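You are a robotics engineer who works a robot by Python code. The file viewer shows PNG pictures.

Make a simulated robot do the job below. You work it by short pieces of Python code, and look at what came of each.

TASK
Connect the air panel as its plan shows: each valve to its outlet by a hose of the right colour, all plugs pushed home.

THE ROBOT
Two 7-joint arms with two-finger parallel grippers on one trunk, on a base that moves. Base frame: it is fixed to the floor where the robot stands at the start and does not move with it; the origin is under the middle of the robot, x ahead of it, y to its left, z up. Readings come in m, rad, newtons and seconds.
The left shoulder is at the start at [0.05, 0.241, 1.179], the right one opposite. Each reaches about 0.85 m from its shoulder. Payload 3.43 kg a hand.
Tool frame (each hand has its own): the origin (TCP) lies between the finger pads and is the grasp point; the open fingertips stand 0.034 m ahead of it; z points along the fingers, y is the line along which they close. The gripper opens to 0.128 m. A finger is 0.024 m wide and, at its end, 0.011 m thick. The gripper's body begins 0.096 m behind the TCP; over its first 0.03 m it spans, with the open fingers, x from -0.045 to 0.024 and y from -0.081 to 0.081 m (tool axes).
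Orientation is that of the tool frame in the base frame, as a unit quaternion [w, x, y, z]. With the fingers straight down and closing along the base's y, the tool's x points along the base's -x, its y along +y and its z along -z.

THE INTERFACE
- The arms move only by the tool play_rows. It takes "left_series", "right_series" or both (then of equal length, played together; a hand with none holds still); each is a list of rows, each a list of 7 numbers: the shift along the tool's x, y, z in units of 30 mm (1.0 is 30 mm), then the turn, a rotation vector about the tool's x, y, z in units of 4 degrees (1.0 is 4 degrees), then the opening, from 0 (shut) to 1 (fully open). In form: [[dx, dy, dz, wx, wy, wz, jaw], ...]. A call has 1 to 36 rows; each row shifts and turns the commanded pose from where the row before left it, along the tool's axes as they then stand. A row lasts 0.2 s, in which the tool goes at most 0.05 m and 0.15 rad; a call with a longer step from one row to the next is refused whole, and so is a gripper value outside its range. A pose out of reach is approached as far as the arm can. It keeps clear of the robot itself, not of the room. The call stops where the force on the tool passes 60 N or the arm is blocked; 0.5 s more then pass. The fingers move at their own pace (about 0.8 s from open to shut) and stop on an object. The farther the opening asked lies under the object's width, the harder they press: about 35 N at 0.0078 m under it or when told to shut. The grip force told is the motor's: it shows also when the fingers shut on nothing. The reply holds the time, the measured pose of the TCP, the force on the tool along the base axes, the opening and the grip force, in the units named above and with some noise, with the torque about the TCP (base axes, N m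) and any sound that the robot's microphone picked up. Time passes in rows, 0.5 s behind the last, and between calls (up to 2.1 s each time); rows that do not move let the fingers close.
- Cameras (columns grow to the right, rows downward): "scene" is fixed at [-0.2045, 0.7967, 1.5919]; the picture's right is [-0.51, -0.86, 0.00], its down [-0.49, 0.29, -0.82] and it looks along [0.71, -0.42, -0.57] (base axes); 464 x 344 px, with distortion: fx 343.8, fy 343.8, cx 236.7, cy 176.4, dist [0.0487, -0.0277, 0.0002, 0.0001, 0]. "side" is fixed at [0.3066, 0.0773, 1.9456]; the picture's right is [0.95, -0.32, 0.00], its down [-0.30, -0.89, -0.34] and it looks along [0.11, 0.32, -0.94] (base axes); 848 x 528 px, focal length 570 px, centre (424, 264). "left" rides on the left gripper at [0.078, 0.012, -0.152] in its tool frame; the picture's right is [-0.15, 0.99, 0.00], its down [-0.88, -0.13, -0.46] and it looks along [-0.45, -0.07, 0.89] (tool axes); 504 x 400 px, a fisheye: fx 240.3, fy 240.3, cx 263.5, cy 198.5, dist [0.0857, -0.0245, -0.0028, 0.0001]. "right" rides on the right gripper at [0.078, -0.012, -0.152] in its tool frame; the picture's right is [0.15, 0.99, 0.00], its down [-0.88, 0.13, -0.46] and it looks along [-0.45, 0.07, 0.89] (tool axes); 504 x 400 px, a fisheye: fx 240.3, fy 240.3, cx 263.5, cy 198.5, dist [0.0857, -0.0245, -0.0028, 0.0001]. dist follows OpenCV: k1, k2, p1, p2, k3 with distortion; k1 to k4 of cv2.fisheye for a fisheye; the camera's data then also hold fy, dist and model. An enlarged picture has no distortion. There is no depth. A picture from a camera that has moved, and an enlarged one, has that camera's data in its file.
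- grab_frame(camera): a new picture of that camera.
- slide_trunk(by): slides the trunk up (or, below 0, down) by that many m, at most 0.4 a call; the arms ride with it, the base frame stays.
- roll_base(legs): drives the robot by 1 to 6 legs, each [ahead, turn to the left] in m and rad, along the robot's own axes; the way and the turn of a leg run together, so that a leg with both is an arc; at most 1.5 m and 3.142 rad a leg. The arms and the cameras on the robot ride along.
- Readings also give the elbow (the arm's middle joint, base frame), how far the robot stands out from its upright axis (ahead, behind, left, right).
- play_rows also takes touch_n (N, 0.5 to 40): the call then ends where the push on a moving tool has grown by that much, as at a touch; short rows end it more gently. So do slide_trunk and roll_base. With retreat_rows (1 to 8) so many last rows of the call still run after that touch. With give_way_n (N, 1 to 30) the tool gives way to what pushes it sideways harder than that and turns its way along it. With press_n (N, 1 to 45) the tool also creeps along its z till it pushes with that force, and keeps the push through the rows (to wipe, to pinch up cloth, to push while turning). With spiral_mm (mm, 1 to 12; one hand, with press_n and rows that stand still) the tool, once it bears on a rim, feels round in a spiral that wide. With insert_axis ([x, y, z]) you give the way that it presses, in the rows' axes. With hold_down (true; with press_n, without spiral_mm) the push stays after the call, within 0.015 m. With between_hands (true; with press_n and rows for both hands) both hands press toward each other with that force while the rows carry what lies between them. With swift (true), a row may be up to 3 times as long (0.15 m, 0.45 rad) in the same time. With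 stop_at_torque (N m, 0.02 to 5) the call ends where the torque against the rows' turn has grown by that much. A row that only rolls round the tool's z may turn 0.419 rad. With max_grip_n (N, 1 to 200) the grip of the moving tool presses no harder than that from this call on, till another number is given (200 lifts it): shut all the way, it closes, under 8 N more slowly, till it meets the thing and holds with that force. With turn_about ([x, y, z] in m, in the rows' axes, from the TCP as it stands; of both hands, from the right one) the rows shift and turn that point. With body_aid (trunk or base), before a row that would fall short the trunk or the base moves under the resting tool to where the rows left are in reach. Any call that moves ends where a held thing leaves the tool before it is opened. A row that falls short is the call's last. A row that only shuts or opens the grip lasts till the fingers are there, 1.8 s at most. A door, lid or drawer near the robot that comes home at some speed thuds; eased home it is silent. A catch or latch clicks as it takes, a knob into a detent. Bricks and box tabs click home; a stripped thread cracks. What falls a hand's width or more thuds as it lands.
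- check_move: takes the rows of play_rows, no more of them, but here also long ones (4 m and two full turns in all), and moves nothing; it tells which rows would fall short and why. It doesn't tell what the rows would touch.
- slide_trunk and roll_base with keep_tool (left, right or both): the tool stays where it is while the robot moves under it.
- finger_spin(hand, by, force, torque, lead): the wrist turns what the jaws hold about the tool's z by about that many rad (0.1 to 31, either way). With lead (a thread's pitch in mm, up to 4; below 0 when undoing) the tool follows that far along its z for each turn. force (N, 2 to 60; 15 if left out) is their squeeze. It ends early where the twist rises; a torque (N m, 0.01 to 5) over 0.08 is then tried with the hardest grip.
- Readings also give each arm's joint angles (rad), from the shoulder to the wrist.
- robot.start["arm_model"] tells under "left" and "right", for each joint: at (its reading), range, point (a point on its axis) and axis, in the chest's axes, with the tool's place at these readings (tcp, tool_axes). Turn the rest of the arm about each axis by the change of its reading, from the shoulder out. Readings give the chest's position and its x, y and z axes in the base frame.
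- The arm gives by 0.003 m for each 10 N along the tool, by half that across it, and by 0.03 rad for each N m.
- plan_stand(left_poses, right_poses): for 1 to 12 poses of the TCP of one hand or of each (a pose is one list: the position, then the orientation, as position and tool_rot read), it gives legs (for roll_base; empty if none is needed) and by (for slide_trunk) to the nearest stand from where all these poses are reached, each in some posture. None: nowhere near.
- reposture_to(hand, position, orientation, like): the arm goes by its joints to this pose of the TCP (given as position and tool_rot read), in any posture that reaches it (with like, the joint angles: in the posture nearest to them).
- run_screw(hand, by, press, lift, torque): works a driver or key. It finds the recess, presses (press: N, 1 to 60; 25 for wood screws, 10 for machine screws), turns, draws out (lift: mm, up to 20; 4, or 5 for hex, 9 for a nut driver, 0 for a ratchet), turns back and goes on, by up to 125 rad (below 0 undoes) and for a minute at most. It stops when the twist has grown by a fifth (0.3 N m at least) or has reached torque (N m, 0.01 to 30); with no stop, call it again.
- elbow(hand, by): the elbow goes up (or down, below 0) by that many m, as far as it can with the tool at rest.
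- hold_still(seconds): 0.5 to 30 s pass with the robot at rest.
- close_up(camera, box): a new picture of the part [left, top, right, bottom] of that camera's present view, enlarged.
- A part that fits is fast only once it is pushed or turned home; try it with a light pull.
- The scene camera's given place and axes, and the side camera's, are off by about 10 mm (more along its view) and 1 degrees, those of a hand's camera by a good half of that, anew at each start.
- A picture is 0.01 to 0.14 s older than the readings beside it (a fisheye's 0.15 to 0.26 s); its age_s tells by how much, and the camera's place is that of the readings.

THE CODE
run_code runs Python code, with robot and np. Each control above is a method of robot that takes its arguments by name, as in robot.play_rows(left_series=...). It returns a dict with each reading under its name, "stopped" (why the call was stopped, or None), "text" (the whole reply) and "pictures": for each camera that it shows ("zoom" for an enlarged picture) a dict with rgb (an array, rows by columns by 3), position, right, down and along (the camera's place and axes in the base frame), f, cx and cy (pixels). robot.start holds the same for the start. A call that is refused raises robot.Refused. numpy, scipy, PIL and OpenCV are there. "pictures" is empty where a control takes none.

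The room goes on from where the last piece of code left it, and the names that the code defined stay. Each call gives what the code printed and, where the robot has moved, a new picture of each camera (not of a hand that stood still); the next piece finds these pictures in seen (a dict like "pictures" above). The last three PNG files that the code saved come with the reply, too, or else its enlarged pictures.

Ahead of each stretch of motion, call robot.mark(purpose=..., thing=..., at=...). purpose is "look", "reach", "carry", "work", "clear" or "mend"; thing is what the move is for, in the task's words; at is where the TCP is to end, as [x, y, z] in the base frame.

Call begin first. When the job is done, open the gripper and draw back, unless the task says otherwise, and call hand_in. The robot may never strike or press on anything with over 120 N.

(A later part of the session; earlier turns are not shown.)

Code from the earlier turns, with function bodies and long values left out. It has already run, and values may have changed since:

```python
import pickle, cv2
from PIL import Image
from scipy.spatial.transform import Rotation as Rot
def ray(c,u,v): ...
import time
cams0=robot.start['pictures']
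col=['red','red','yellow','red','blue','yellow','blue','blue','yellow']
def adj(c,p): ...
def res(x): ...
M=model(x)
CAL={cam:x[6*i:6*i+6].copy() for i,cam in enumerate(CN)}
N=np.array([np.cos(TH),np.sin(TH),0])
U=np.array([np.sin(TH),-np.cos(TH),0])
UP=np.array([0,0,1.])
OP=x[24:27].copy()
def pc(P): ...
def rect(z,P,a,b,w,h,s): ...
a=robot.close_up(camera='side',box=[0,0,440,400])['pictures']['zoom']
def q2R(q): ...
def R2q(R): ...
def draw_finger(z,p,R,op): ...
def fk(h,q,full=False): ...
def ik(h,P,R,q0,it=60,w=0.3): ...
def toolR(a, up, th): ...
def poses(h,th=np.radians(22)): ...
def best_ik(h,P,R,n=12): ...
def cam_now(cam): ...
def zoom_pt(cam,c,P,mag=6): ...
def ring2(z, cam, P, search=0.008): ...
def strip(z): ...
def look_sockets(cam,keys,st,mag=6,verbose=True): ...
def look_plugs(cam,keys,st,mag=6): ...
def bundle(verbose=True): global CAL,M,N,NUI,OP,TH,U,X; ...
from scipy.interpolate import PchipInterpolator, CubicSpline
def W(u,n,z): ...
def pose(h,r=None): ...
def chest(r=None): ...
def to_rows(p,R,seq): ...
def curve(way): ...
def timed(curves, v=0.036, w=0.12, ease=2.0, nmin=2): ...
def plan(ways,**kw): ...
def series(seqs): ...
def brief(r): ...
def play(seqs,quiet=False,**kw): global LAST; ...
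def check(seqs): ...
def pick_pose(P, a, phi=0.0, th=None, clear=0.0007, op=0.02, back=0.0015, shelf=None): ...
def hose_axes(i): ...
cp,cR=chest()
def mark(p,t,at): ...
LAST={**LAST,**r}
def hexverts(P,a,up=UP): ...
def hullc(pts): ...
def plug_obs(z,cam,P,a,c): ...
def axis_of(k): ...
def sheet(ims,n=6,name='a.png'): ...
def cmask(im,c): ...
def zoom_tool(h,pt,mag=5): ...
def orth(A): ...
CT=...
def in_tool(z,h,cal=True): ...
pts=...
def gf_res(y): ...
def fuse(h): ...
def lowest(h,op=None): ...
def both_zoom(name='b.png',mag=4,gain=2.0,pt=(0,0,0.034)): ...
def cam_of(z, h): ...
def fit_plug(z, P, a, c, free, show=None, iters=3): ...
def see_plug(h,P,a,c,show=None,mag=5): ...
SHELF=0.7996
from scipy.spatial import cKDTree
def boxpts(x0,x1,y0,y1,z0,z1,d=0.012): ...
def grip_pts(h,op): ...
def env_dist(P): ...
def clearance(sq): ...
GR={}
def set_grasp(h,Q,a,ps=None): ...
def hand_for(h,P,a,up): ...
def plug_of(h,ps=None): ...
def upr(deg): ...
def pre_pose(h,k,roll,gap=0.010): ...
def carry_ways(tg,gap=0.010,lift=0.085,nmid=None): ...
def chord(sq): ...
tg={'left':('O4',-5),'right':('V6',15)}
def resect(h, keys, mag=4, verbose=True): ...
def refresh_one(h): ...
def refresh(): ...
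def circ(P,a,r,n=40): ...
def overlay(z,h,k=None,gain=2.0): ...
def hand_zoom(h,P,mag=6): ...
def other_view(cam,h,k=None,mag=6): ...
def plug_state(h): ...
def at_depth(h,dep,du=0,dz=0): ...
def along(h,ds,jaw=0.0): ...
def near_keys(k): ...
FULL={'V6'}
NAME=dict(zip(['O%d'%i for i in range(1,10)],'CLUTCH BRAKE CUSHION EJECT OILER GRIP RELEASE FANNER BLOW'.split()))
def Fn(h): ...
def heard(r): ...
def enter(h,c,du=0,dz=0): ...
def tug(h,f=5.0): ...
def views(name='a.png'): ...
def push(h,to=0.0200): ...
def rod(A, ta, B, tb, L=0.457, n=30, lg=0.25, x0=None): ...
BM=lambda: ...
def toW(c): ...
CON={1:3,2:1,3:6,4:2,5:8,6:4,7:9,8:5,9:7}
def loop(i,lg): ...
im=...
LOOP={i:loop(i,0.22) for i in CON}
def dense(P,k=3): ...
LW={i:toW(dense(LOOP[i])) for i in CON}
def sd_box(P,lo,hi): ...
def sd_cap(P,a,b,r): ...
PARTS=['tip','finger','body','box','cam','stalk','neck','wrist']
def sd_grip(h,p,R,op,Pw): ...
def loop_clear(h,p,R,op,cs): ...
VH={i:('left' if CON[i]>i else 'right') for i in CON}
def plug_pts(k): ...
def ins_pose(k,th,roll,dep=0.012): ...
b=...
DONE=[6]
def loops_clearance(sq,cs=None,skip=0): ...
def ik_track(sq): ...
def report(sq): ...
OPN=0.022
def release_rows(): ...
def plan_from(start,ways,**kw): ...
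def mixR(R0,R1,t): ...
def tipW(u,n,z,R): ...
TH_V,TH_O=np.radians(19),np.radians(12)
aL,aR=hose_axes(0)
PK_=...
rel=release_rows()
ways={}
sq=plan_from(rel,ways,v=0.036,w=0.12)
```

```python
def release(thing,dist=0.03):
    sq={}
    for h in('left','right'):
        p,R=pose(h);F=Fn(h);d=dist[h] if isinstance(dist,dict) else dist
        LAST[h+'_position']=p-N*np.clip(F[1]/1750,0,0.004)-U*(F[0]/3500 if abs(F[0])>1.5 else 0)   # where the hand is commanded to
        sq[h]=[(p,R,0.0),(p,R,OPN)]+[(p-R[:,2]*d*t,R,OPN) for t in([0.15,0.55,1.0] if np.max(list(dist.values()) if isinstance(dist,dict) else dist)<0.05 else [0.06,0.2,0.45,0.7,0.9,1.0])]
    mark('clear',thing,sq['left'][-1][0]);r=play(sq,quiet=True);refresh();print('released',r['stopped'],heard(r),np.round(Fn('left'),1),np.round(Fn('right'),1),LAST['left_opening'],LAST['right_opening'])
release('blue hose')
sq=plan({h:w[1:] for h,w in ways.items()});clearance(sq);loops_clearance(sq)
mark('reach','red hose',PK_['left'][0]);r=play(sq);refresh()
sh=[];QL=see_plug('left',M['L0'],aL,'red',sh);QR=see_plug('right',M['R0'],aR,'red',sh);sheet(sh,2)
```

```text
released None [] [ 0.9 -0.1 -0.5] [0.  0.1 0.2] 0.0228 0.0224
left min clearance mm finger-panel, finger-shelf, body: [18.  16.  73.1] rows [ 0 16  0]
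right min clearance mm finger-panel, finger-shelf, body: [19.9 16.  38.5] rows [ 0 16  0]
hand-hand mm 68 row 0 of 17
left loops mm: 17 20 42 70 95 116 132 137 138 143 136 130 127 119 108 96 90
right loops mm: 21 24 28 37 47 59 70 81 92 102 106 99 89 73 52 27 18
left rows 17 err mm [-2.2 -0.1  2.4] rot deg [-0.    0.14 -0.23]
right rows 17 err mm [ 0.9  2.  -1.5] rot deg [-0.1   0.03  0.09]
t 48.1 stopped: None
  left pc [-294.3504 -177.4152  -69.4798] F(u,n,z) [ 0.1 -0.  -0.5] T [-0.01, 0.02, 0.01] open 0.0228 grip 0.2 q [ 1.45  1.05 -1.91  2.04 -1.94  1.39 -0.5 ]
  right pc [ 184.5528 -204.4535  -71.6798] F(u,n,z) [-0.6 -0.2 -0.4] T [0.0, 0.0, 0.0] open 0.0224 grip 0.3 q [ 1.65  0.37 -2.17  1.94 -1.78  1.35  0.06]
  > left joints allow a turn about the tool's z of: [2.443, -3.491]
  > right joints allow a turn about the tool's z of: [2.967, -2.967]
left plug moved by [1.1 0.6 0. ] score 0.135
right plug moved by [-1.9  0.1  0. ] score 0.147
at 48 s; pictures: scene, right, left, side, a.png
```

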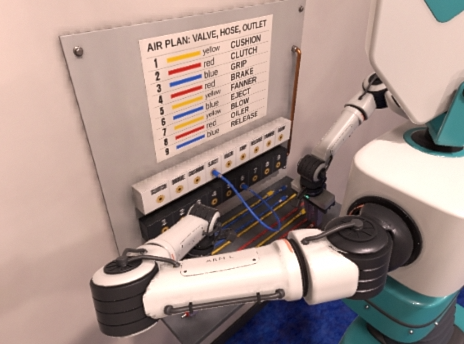

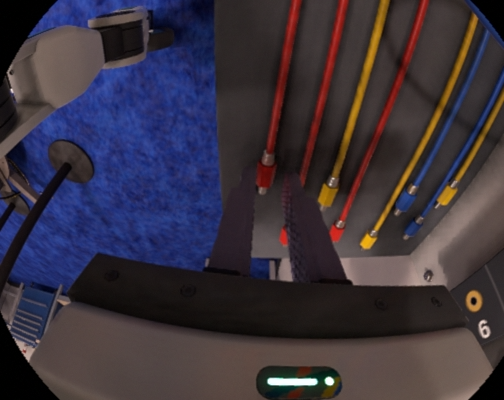

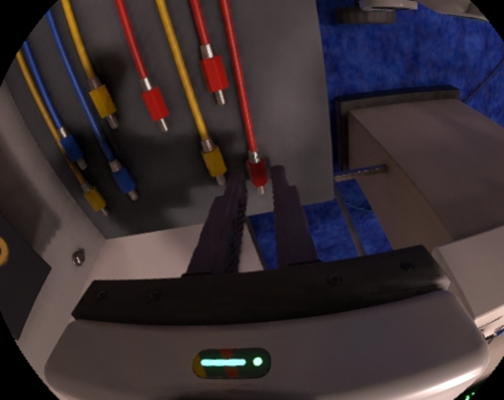

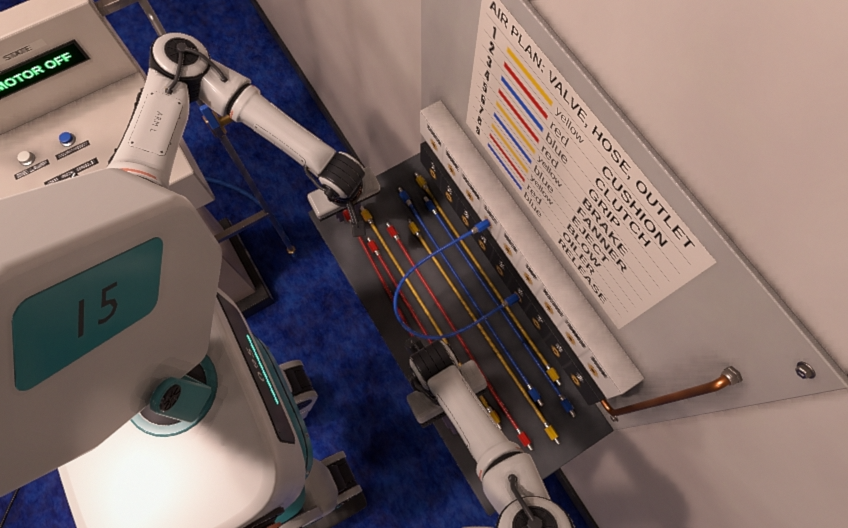

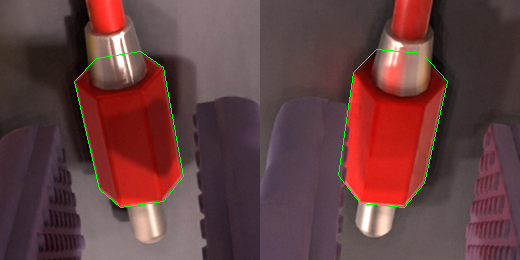

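```python
print('elbows',LAST['left_elbow'],LAST['right_elbow'])
A=adj(a,CAL['side']) if isinstance(a,dict) else None
zs=adj(robot.close_up(camera='side',box=[60,0,320,260])['pictures']['zoom'],CAL['side'])
sd0=adj(cams0['side'],CAL['side'])
for uv in [(292,250),(255,195),(205,110),(170,50),(145,5),(120,3)]:
    p_,d_=ray(sd0,*uv);t=(0.858-p_[1])/d_[1];print(uv,p_+d_*t)
B_=adj(b,CAL['left']) if isinstance(b,dict) else None
for uv in [(117,364),(300,322),(380,301),(440,287),(500,263)]:
    p_,d_=ray(B_,*uv);t=(0.858-p_[1])/d_[1];print(uv,p_+d_*t)
cp,cR=chest();p,r_,pts,_=fk('left',LAST['left_joint angles'],True);print(cp+pts@cR.T)
im=cv2.resize(cams0['side']['rgb'][:270,:340],None,fx=2.5,fy=2.5,interpolation=cv2.INTER_CUBIC)
Image.fromarray(np.hstack([im,cv2.resize(cam_now('side')['rgb'][:270,:340],None,fx=2.5,fy=2.5,interpolation=cv2.INTER_CUBIC)])).save('a.png')
```

```text
elbows [0.1247, 0.7617, 1.1937] [0.3984, -0.0448, 1.2357]
(292, 250) [0.101  0.858  0.1621]
(255, 195) [0.0925 0.858  0.5789]
(205, 110) [0.097 0.858 0.96 ]
(170, 50) [0.0996 0.858  1.1353]
(145, 5) [0.1028 0.858  1.2364]
(120, 3) [0.0711 0.858  1.2506]
Traceback (most recent call last):
  File "code48", line 10, in <module>
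    p_,d_=ray(B_,*uv);t=(0.858-p_[1])/d_[1];print(uv,p_+d_*t)
          ~~~^^^^^^^^
  File "code4", line 7, in ray
    if 'model' in c and c['model']=='fisheye':
       ^^^^^^^^^^^^
TypeError: argument of type 'NoneType' is not iterable
at 48 s; pictures: 589_zoom.png
```

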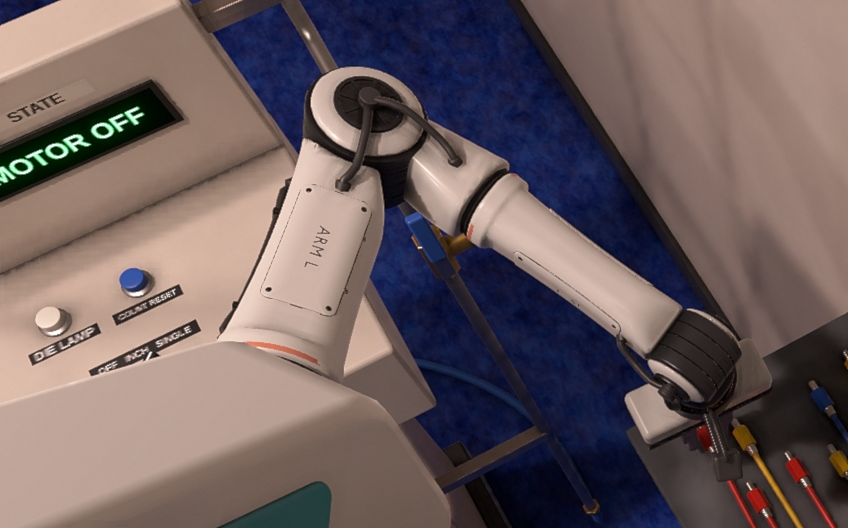

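```python
def descend(Q,A,th,phi={'left':0,'right':0},clear=-0.0003,op=OPN,back=0.003,**kw):
    ways={}
    for h in Q:
        p,R=pick_pose(Q[h],A[h],th=th[h],phi=np.radians(phi[h]),op=op,back=back,shelf=SHELF,clear=clear)
        z0=pose(h)[0][2]-p[2];ways[h]=[(p+UP*z0*0.72,R,op),(p,R,op)]
    sq=plan(ways,v=0.005,ease=1.5);r=play(sq,quiet=True,**kw);refresh()
    for h in Q: print(h,'lowest mm over shelf %.1f'%((lowest(h)-SHELF)*1000),'F',np.round(Fn(h),1))
    print(r['stopped'],heard(r))
HA={'left':aL,'right':aR};HT={'left':TH_O,'right':TH_V}
descend({'left':QL,'right':QR},HA,HT,phi={'left':0,'right':4})
sh=[];QL=see_plug('left',M['L0'],aL,'red',sh);QR=see_plug('right',M['R0'],aR,'red',sh);sheet(sh,2)
set_grasp('left',QL,aL);set_grasp('right',QR,aR)
```

```text
left lowest mm over shelf 0.1 F [ 0.  -0.3  0.7]
right lowest mm over shelf 0.1 F [ 0.5 -0.7  0.7]
None []
left plug moved by [ 1.8 -0.7  0. ] score 0.111
right plug moved by [-1.6 -0.1  0. ] score 0.124
left plug in tool mm [-4.9302  0.2382 30.3066] axis [-0.9778 -0.0072  0.2093] lean 12.081504481083908
right plug in tool mm [-4.2139 -0.4567 33.514 ] axis [-0.9459 -0.0001  0.3245] lean 18.93369650728974
at 50 s; pictures: scene, right, left, side, a.png
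```

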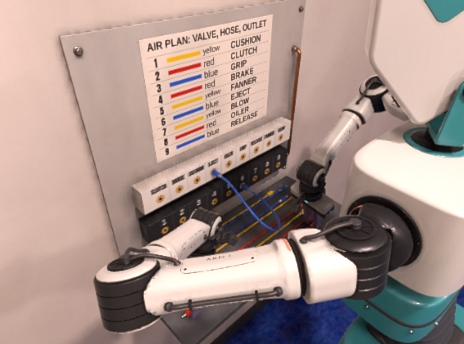

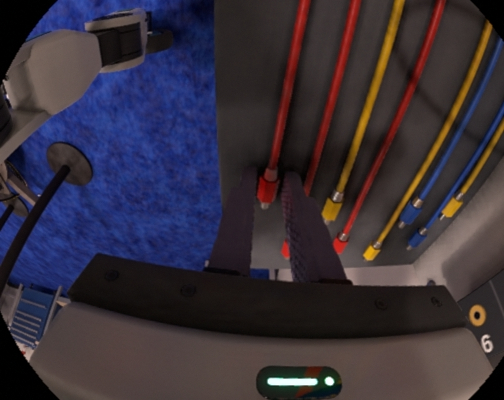

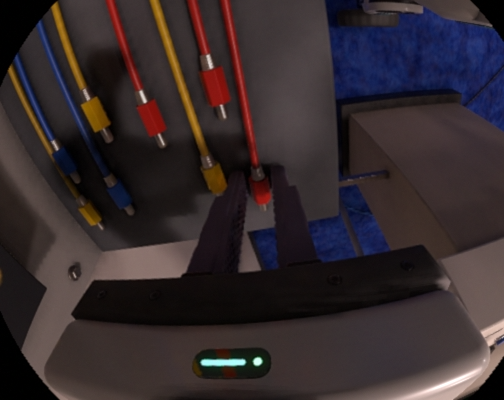

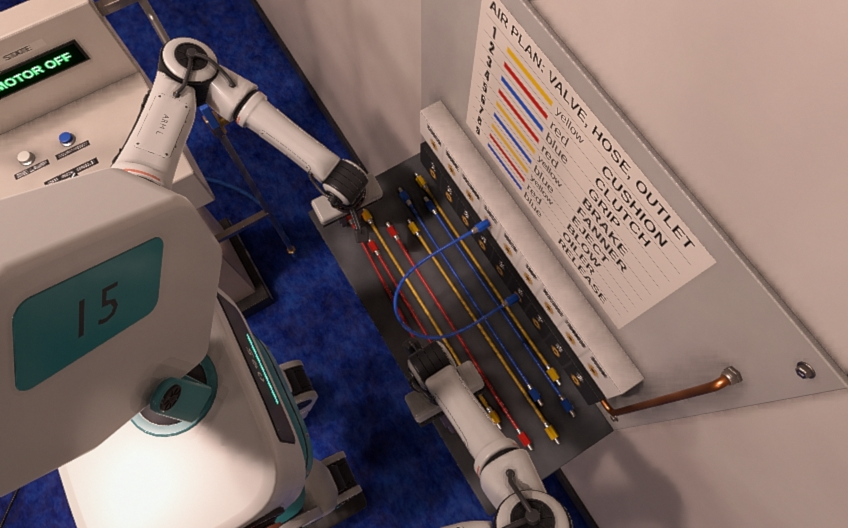

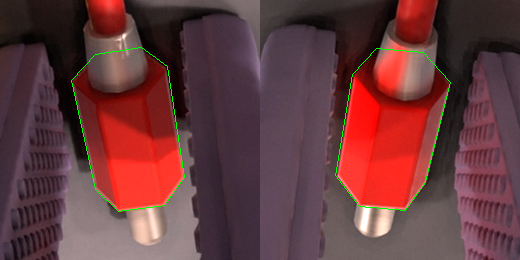

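```python
def seat_view(k,cam='side',gain=1.8):
    z=adj(zoom_pt(cam,cam_now(cam),M[k]-N*0.012,6),CAL[cam]) if cam not in CT else hand_zoom(cam,M[k]-N*0.012,5)
    v=M[k]-z['position'];v/=np.linalg.norm(v);b_=np.cross(N,v);b_/=np.linalg.norm(b_)
    im=np.clip(rect(z,M[k]-N*0.015,N,b_,0.028,0.014,0.00012)*gain,0,255).astype(np.uint8).copy()
    for d in(0,0.012,0.024,0.034):
        xx=int(round((0.028+0.015-d)/0.00012));cv2.line(im,(xx,0),(xx,25),(0,255,0),1);cv2.line(im,(xx,205),(xx,235),(0,255,0),1)
    cv2.putText(im,k,(5,20),0,0.7,(255,255,255),2);return im
sheet([seat_view('O4'),seat_view('V6'),seat_view('O4','scene'),seat_view('V6','scene')],2)
```

```text
at 50 s; pictures: a.png
```

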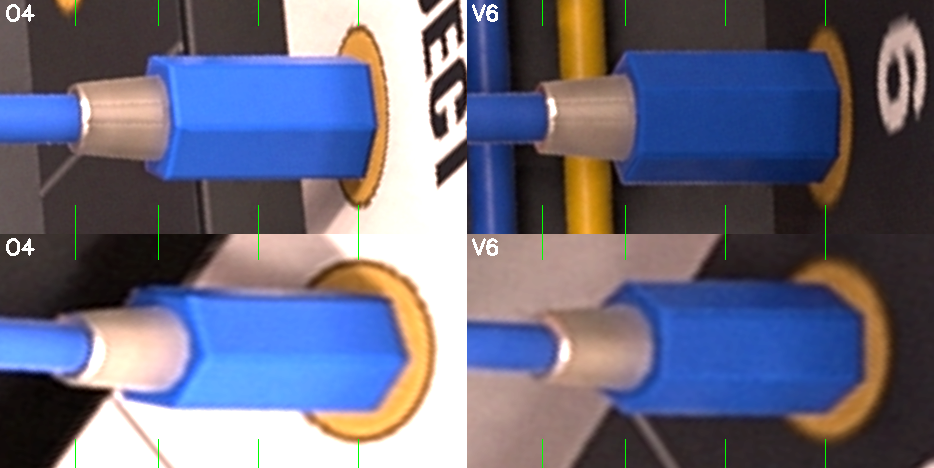

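```python
BIAS=0.0012
set_grasp('left',QL+aL*BIAS,aL);set_grasp('right',QR+aR*BIAS,aR)
def way(h,u,n,z,yaw,roll=0,pitch=0):
    s=-1 if h=='left' else 1;b=np.radians(yaw);a=s*U*np.cos(b)+N*np.sin(b);a=a*np.cos(np.radians(pitch))+UP*np.sin(np.radians(pitch))
    side=np.cross(a,UP);side/=np.linalg.norm(side);r_=np.radians(roll)
    return hand_for(h,toW([u,n,z]),a,UP*np.cos(r_)+side*np.sin(r_))+(0.0,)
def first_lift(h,dz=0.022,inw=0.0015):
    p,R=pose(h);return (p+UP*dz-plug_of(h)[1]*inw,R,0.0)
def pre(h,gap=0.008): return pre_pose(h,*tg[h],gap=gap)+(0.0,)
def hose_sim(sq,step=2,cs=None):
    cs=DONE if cs is None else cs;x0=None;o=[];n=len(sq['left'])
    for i in sorted(set(list(range(2,n,step))+[n-1])):
        (P1,a1),(P2,a2)=plug_of('left',sq['left'][i][:2]),plug_of('right',sq['right'][i][:2])
        A_,B_=pc(P1-a1*.022),pc(P2-a2*.022);t1,t2=-a1@BM(),-a2@BM()
        if x0 is None:
            t=np.linspace(0,1,25)[:,None];x0=A_*(1-t)+B_*t+np.sin(np.pi*t)**2*np.array([0,-0.02,-0.005])
        else:
            t=np.linspace(0,1,25)[:,None];x0=x0+(A_-x0[0])*(1-t)+(B_-x0[-1])*t
        x0=rod(A_,t1,B_,t2,n=24,lg=0.22,x0=x0);D=toW(dense(x0))
        best=(9,0,0)
        for c in cs:
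            d,j=cKDTree(LW[c]).query(D);m=d.argmin()
            if d[m]<best[0]: best=(d[m],c,(D[m]-LW[c][j[m]])@BM())
        o.append('%d: low %d front %d near C%d %d %s'%(i,(D[:,2].min()-SHELF)*1000,x0[:,1].min()*1000,best[1],best[0]*1000,np.round(best[2]*1000).astype(int)))
    print('\n'.join(o))
tg={'left':('O5',0),'right':('V8',10)}
ways={'left':[first_lift('left'),way('left',-0.275,-0.185,-0.045,22),way('left',-0.19,-0.175,0.07,52),way('left',-0.085,-0.115,0.16,80),way('left',-0.005,-0.07,0.135,90),pre('left')],
      'right':[first_lift('right'),way('right',0.20,-0.20,-0.06,22),way('right',0.205,-0.175,-0.01,52,3),way('right',0.205,-0.115,0.01,80,8),way('right',0.183,-0.07,0.002,90,10),pre('right')]}
sq=plan(ways,v=0.034,w=0.12);report(sq);chord(sq);t=time.time();hose_sim(sq);print(time.time()-t)
```

```text
left plug in tool mm [-6.1036  0.2296 30.5578] axis [-0.9778 -0.0072  0.2093] lean 12.081504481083908
right plug in tool mm [-5.3489 -0.4568 33.9034] axis [-0.9459 -0.0001  0.3245] lean 18.93369650728974
left min clearance mm finger-panel, finger-shelf, body: [26.7  6.8 57.6] rows [19  0 19]
right min clearance mm finger-panel, finger-shelf, body: [26.7  8.5 35.8] rows [19  0 19]
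hand-hand mm 84 row 19 of 20
left loops mm: 88 84 85 89 93 98 105 91 86 94 82 65 49 44 43 36 35 39 34 33
right loops mm: 10 25 33 42 56 75 91 102 113 119 122 123 123 122 120 114 105 99 95 94
left min joint margin 0.24 end q [ 1.86  0.25 -1.74  1.47 -1.49  1.44 -1.88]
right min joint margin 0.25 end q [ 1.54  0.76 -1.7   1.79 -1.82  1.11 -2.07]
every row is in reach
slack mm [3, 5, 9, 10, 11, 12, 15, 18, 20, 21, 18, 13, 6, 1, 6, 23, 46, 66, 77, 80]
2: low 16 front -227 near C6 105 [ 26 -41 -93]
4: low 45 front -256 near C6 98 [ 22 -55 -79]
6: low 75 front -279 near C6 92 [ 15 -68 -61]
8: low 102 front -298 near C6 88 [ -6 -81 -36]
10: low 118 front -304 near C6 80 [-35 -73   0]
12: low 128 front -289 near C6 66 [-25 -49  37]
14: low 133 front -271 near C6 55 [-11  -7  54]
16: low 127 front -266 near C6 57 [45 -4 36]
18: low 122 front -233 near C6 55 [36  1 43]
19: low 122 front -228 near C6 53 [33  1 42]
17.264158010482788
at 50 s; pictures: scene, side
```

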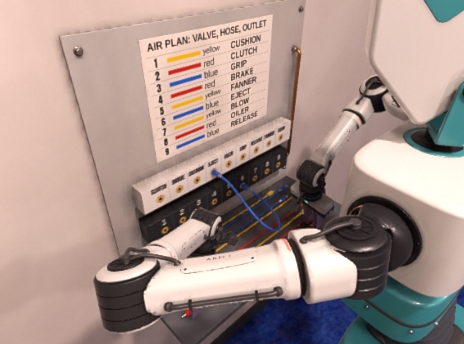

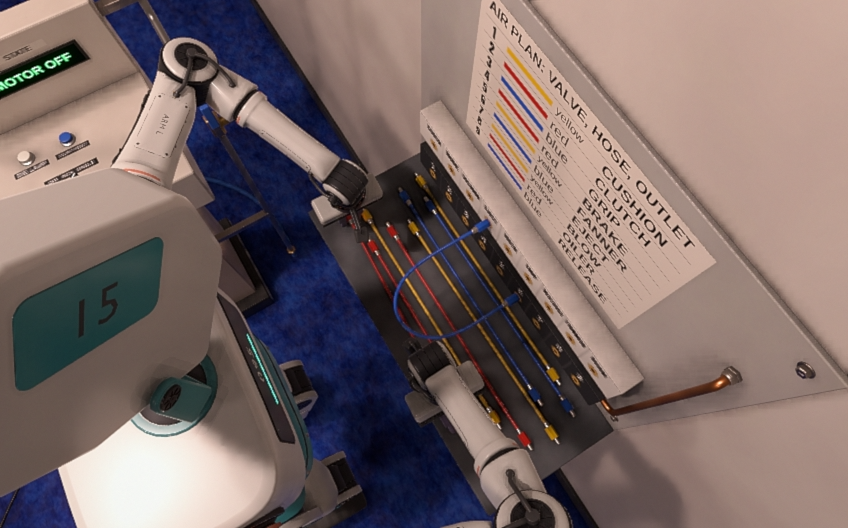

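```python
def grip():
    keep={k:LAST[k] for k in LAST if k.endswith('_position') or k.endswith('_tool_rot')}
    r=play({h:[pose(h)+(0.0,)]*2 for h in('left','right')},quiet=True)
    for k in('left_position','right_position','left_tool_rot','right_tool_rot'): LAST[k]=keep[k]
    for h in('left','right'): LAST[h+'_fused']=LAST['time']
    print('grip',[(LAST[h+'_opening'],LAST[h+'_grip_force'],np.round(Fn(h),1)) for h in('left','right')])
    return all(0.011<LAST[h+'_opening']<0.016 for h in('left','right'))
def locate():
    for h in tg: resect(h,near_keys(tg[h][0]));plug_state(h)
if grip():
    mark('carry','red hose',sq['right'][-1][0]);r=play(sq);locate();views()
```

```text
grip [(0.0141, 34.9, array([-0. , -0.1,  0.2])), (0.0145, 34.8, array([ 0.1, -0.3, -0.1]))]
left rows 20 err mm [-0.5 -0.3 -0.2] rot deg [ 0.05 -0.04  0.04]
right rows 20 err mm [-2.4 -1.8  1.4] rot deg [ 0.09 -0.27 -0.18]
t 55.1 stopped: None
  left pc [ -0.5133 -45.8219 138.4202] F(u,n,z) [-0.1  0.4 -0.7] T [-0.01, 0.0, -0.01] open 0.0141 grip 34.5 q [ 1.76  0.27 -1.61  1.48 -1.59  1.54 -1.88]
  right pc [182.8919 -50.8161  31.3202] F(u,n,z) [ 0.4  0.9 -0.1] T [-0.02, -0.01, -0.02] open 0.0145 grip 34.8 q [ 1.85  0.68 -2.1   1.81 -1.68  0.87 -1.99]
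  > left joints allow a turn about the tool's z of: [1.047, -4.887]
  > right joints allow a turn about the tool's z of: [5.061, -0.873]
left resect ['O3', 'O6', 'O7', 'O2', 'O8', 'V4', 'V5'] shift mm [-0.63  0.92 -0.76] rot mrad [-0.4  1.6 -0. ] rms 0.31
left O5 off u -1.0 z -0.9  tip depth -8.0 axis [-0.     1.    -0.001]
right resect ['V7', 'V9', 'V5'] shift mm [-0.04  0.24 -1.13] rot mrad [ 0.7  0.4 -0.3] rms 0.38
right V8 off u -1.9 z -0.2  tip depth -9.1 axis [0.004 1.    0.002]
at 55 s; pictures: scene, right, left, side, a.png
```

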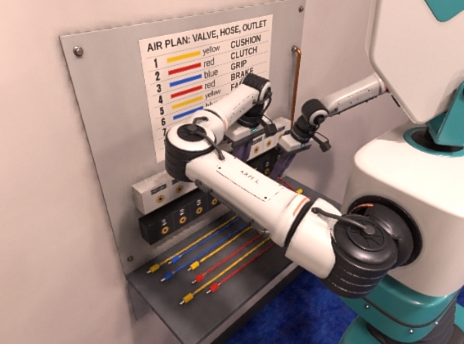

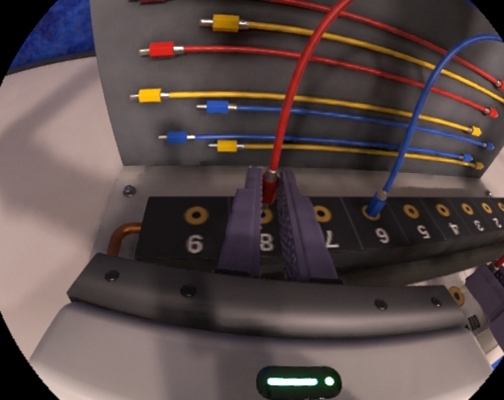

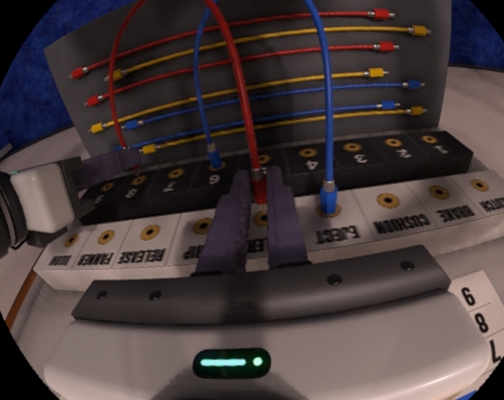

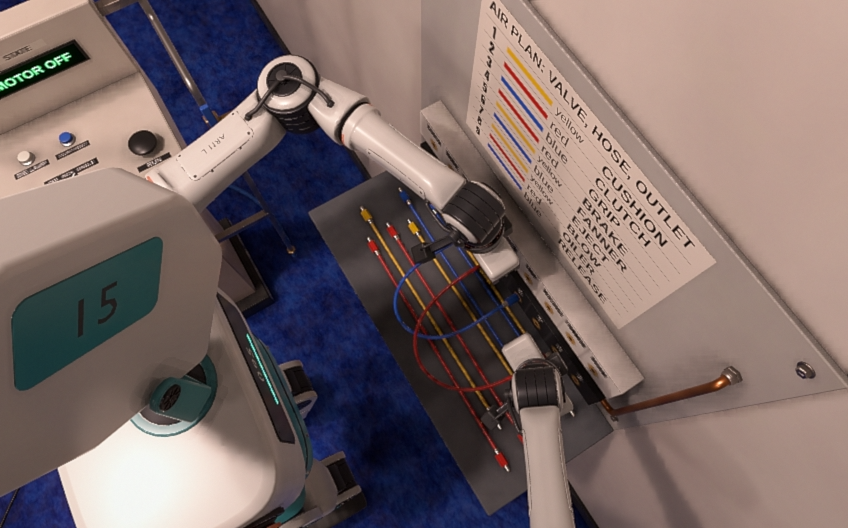

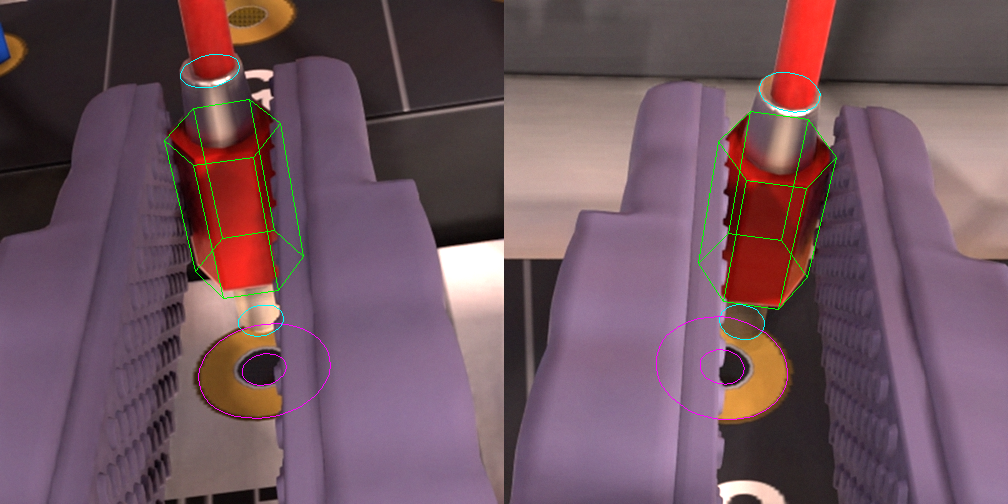

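```python
_ov=overlay
def overlay(z,h,k=None,gain=2.0):
    g=GR[h];GR[h]=(g[0]-g[1]*BIAS,g[1])
    try: return _ov(z,h,k,gain)
    finally: GR[h]=g
def depth(h): return (plug_of(h)[0]-M[tg[h][0]])@N+0.025
def offs(h): d=(plug_of(h)[0]-M[tg[h][0]])@BM();return d[0],d[2]
def state(hs=None):
    for h in (hs or tg): resect(h,near_keys(tg[h][0]),verbose=False);plug_state(h);print('    F',np.round(Fn(h),1))
def enter2(c,hs=None,gain=0.8,to=0.0052):
    hs=hs or list(tg);sq={}
    mark('work','%s hose plug'%c+('s into '+' and '.join(NAME[tg[h][0]] for h in hs) if len(hs)>1 else ' into '+NAME[tg[hs[0]][0]]),at_depth(hs[0],0.013)[0])
    for h in hs:
        d0=depth(h);du,dz=offs(h);F=Fn(h);dc=d0-min(F[1]+1,0)/1750
        if d0>0.0028: p,R=pose(h);sq[h]=[(p+N*max(0,to-dc)*t,R,0.0) for t in np.linspace(0,1,7)[1:]];continue
        m=min(d0+0.0002,0.0005) if d0>-0.002 else (d0*0.6)
        ds=[m,(m+0.0005)/2,0.0005]+list(np.linspace(0.0005,to,4)[1:])
        sq[h]=[at_depth(h,d,du*(1-gain),dz*(1-gain)) for d in ds]
    r=play(sq,touch_n=6,quiet=True);print(r['stopped'],heard(r));state(hs)
    return all(depth(h)>0.0028 for h in hs)
def push2(hs=None,to=0.0208):
    hs=hs or list(tg);sq={}
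    for h in hs:
        F=Fn(h);d0=depth(h)-min(F[1],0)/1750;lat=U*(F[0]/3000 if abs(F[0])>1.5 else 0)
        sq[h]=[(p+lat,R,j) for p,R,j in along(h,np.arange(1,8)/7*(to-d0))]
    r=play(sq,touch_n=25,quiet=True);print(r['stopped'],heard(r));state(hs)
    return all(depth(h)>0.0115 for h in hs) and bool(heard(r))
def tug2(hs=None,f=5.0):
    hs=hs or list(tg);d1={h:depth(h) for h in hs}
    r=play({h:along(h,np.array([.4,.8,1,1,1])*(Fn(h)[1]-f)/1750) for h in hs},quiet=True);print(r['stopped'],heard(r));state(hs);ok=True
    for h in hs:
        o=Fn(h)[1]>2.5 and depth(h)>d1[h]-0.001;print(tg[h][0],'HOLDS' if o else 'NOT SURE');ok&=o
        if o: FULL.add(tg[h][0])
    return ok
if enter2('red') and push2(): tug2()
views()
```

```text
None []
left O5 off u 0.1 z 1.5  tip depth 2.4 axis [-0.001  1.    -0.   ]
    F [-1.3 -2.1  1.6]
right V8 off u 0.1 z 0.4  tip depth 2.6 axis [-0.004  1.    -0.006]
    F [ 0.7 -4.8  1.6]
at 57 s; pictures: scene, right, left, side, a.png
```

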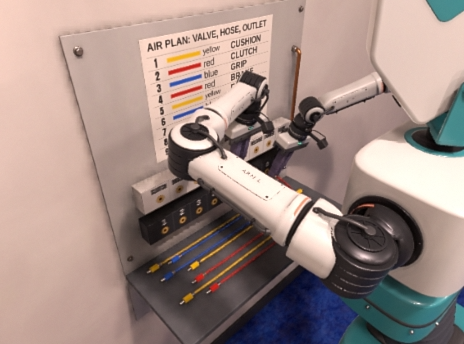

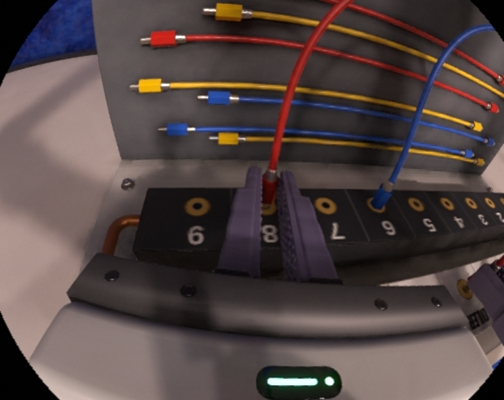

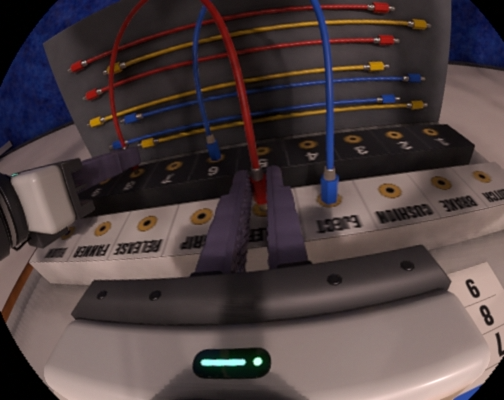

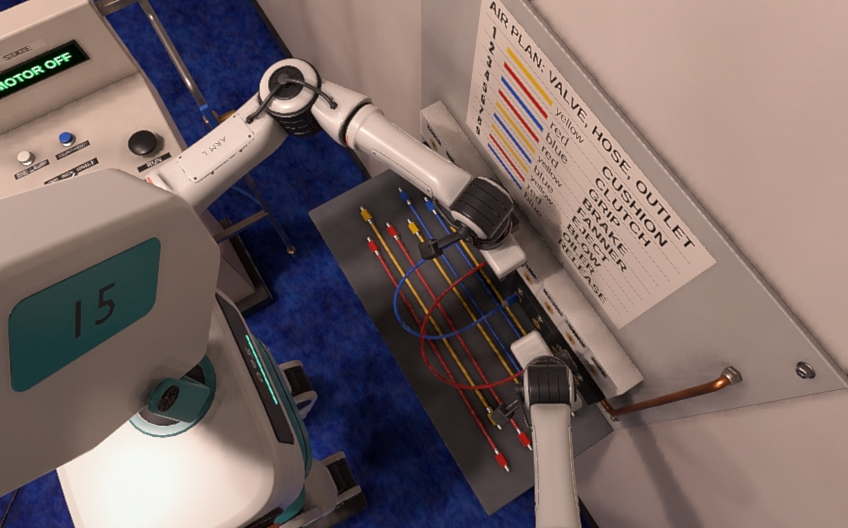

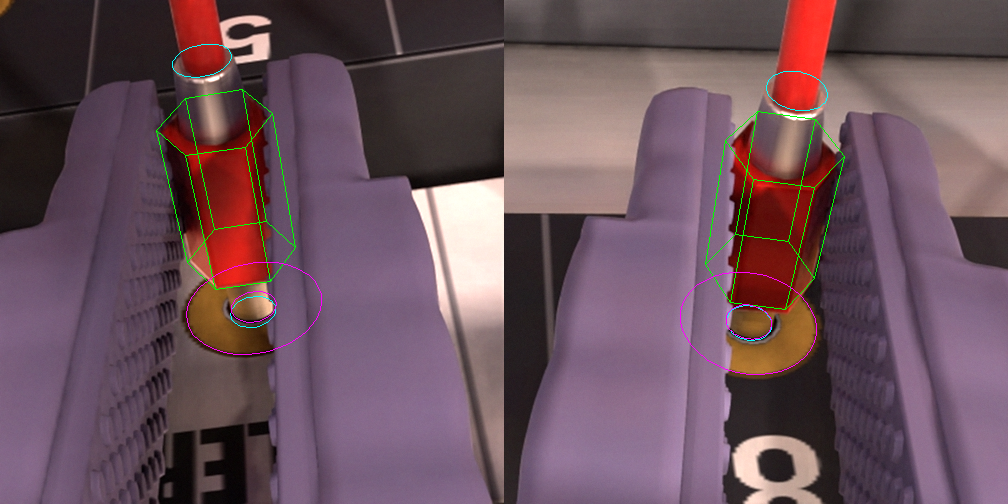

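```python
sheet([other_view('left','right','V8'),other_view('scene','right','V8'),other_view('side','right','V8'),other_view('right','left','O5'),other_view('scene','left','O5'),other_view('side','left','O5')],3,'b.png')
```

```text
at 57 s; pictures: b.png
```

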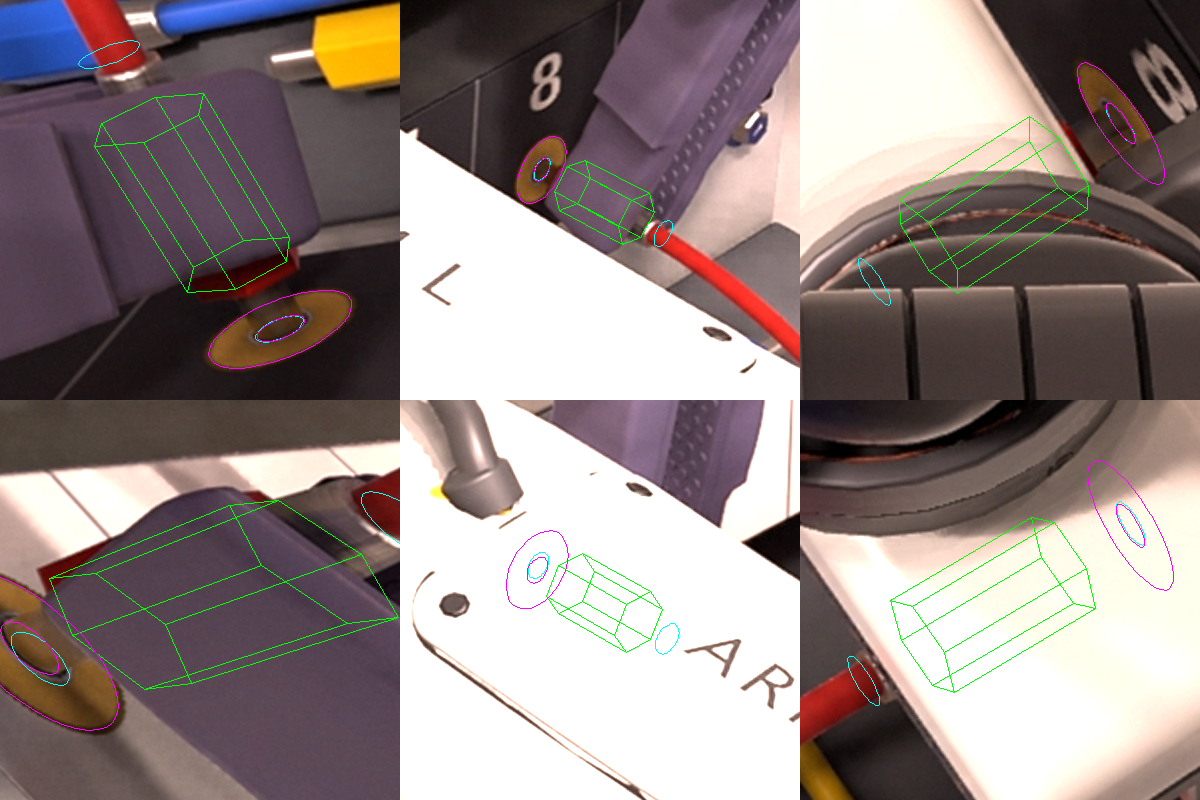

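```python
if push2(to=0.0198): tug2()
sheet([other_view('left','right','V8'),other_view('scene','right','V8'),other_view('right','left','O5')],3,'b.png');views()
```

```text
None ['heard: snap, snap']
left O5 off u 0.1 z 1.8  tip depth 12.7 axis [ 0.001  1.    -0.014]
    F [ -1.9 -13.3   1.3]
right V8 off u 0.1 z 1.0  tip depth 11.0 axis [-0.006  1.    -0.02 ]
    F [  0.1 -13.9   3.6]
at 58 s; pictures: scene, right, left, side, b.png, a.png
```

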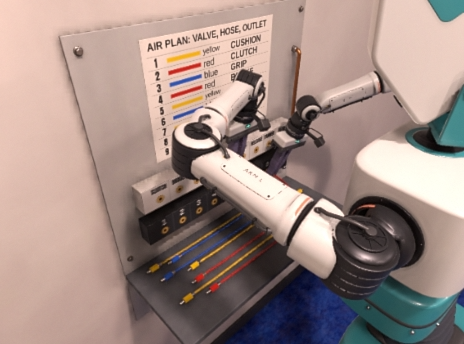

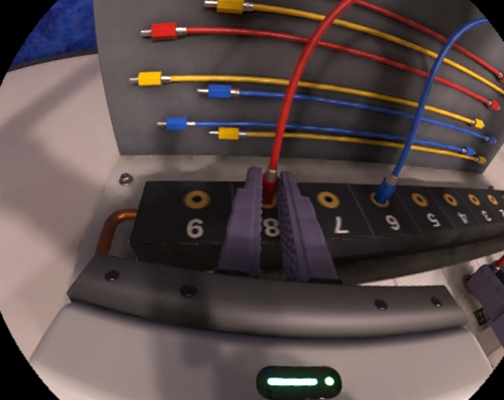

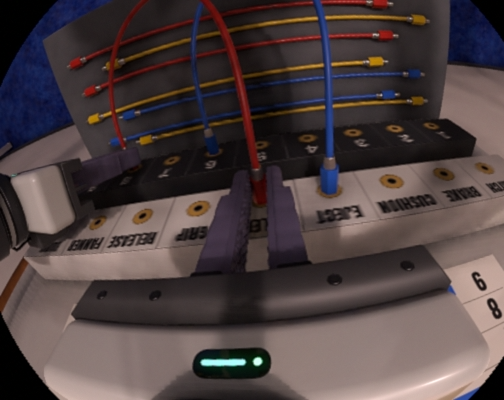

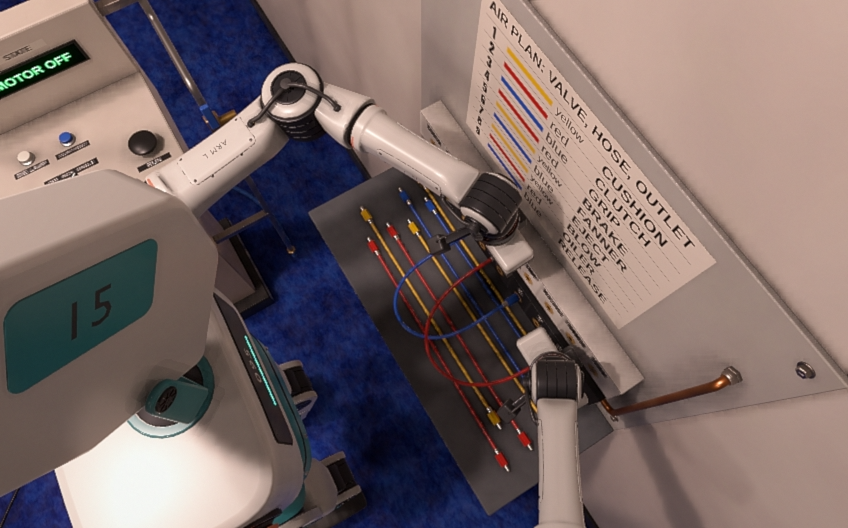

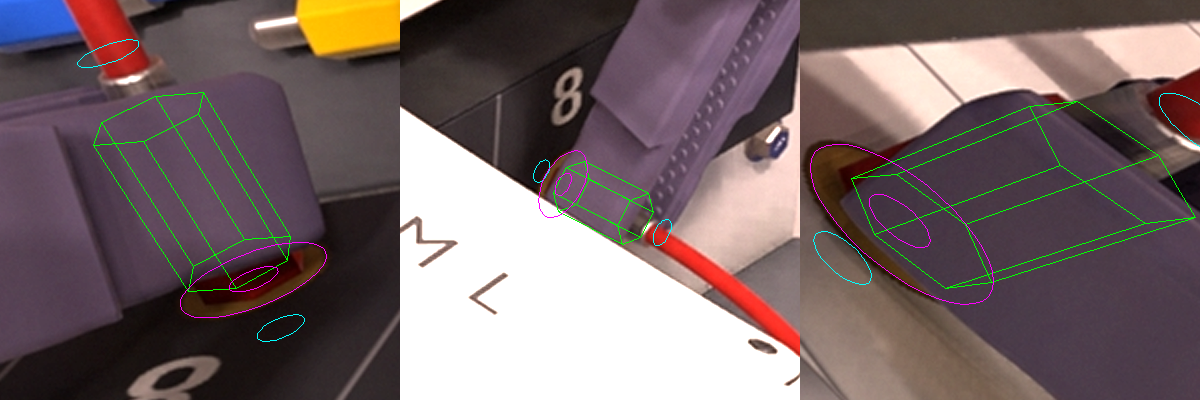

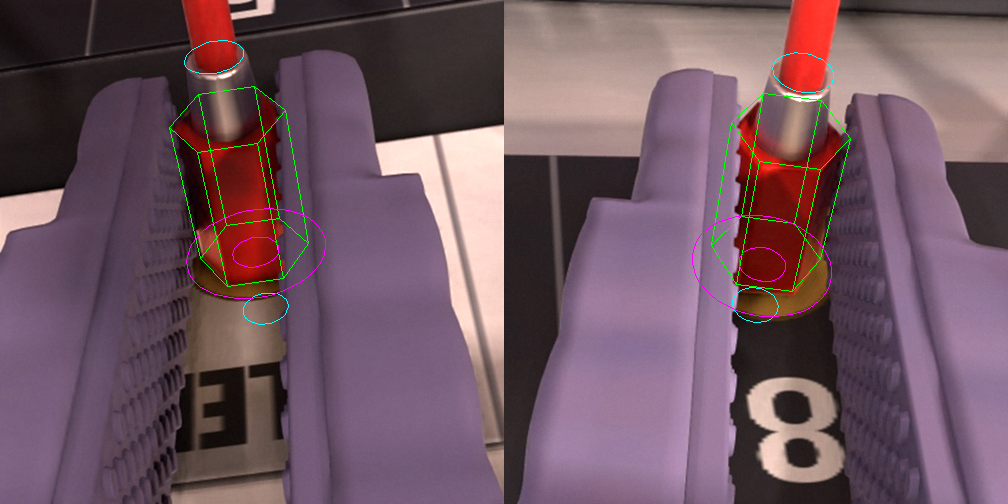

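```python
def push2(hs=None,to=0.0200):
    hs=hs or list(tg);sq={}
    for h in hs:
        F=Fn(h);d0=depth(h)-min(F[1],0)/1750;lat=U*(F[0]/3000 if abs(F[0])>1.5 else 0)
        sq[h]=[(p+lat,R,j) for p,R,j in along(h,np.arange(1,8)/7*(to-d0))]
    r=play(sq,touch_n=25,quiet=True);print(r['stopped'],heard(r));state(hs)
    return all(depth(h)>0.0102 for h in hs) and ' '.join(heard(r)).count('snap')>=len(hs)
if tug2(): DONE.append(8)
# next: hose 1 (red) -> valve 2 (right hand), CLUTCH (left hand)
aL,aR=hose_axes(1)
for c in(2,4):
  for phi in(0,4,8,12):
    o=[]
    for h,k,a_,th in(('left','L1',aL,TH_O),('right','R1',aR,TH_V)):
        p,R=pick_pose(M[k],a_,th=th,phi=np.radians(phi),op=OPN,back=0.0015,shelf=SHELF);o.append(loop_clear(h,p,R,OPN,DONE))
    if c==2: print(phi,o)
print(pc(M['L1']),pc(M['R1']),pc(M['L2']),pc(M['R2']))
```

```text
None []
left O5 off u -0.0 z 1.5  tip depth 12.7 axis [-0.     1.     0.005]
    F [1.1 4.7 1.7]
right V8 off u 0.1 z 0.5  tip depth 11.8 axis [-0.004  1.     0.002]
    F [0.2 2.8 1.8]
O5 HOLDS
V8 HOLDS
0 [(np.float64(0.013735964637091758), 6, 'cam'), (np.float64(-0.001272969819283429), 8, 'cam')]
4 [(np.float64(0.013490302534770692), 6, 'cam'), (np.float64(-0.0009170607311474845), 8, 'cam')]
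8 [(np.float64(0.01233551792564113), 6, 'cam'), (np.float64(-0.0006041926511601552), 8, 'cam')]
12 [(np.float64(0.014219281715297839), 6, 'cam'), (np.float64(0.0003214500541332413), 8, 'cam')]
[-0.2109 -0.1651 -0.1164] [ 0.29   -0.1723 -0.1164] [-0.2819 -0.1424 -0.1164] [ 0.2189 -0.1425 -0.1164]
at 60 s; pictures: scene, side, 699_zoom.png, 700_zoom.png, 701_zoom.png
```

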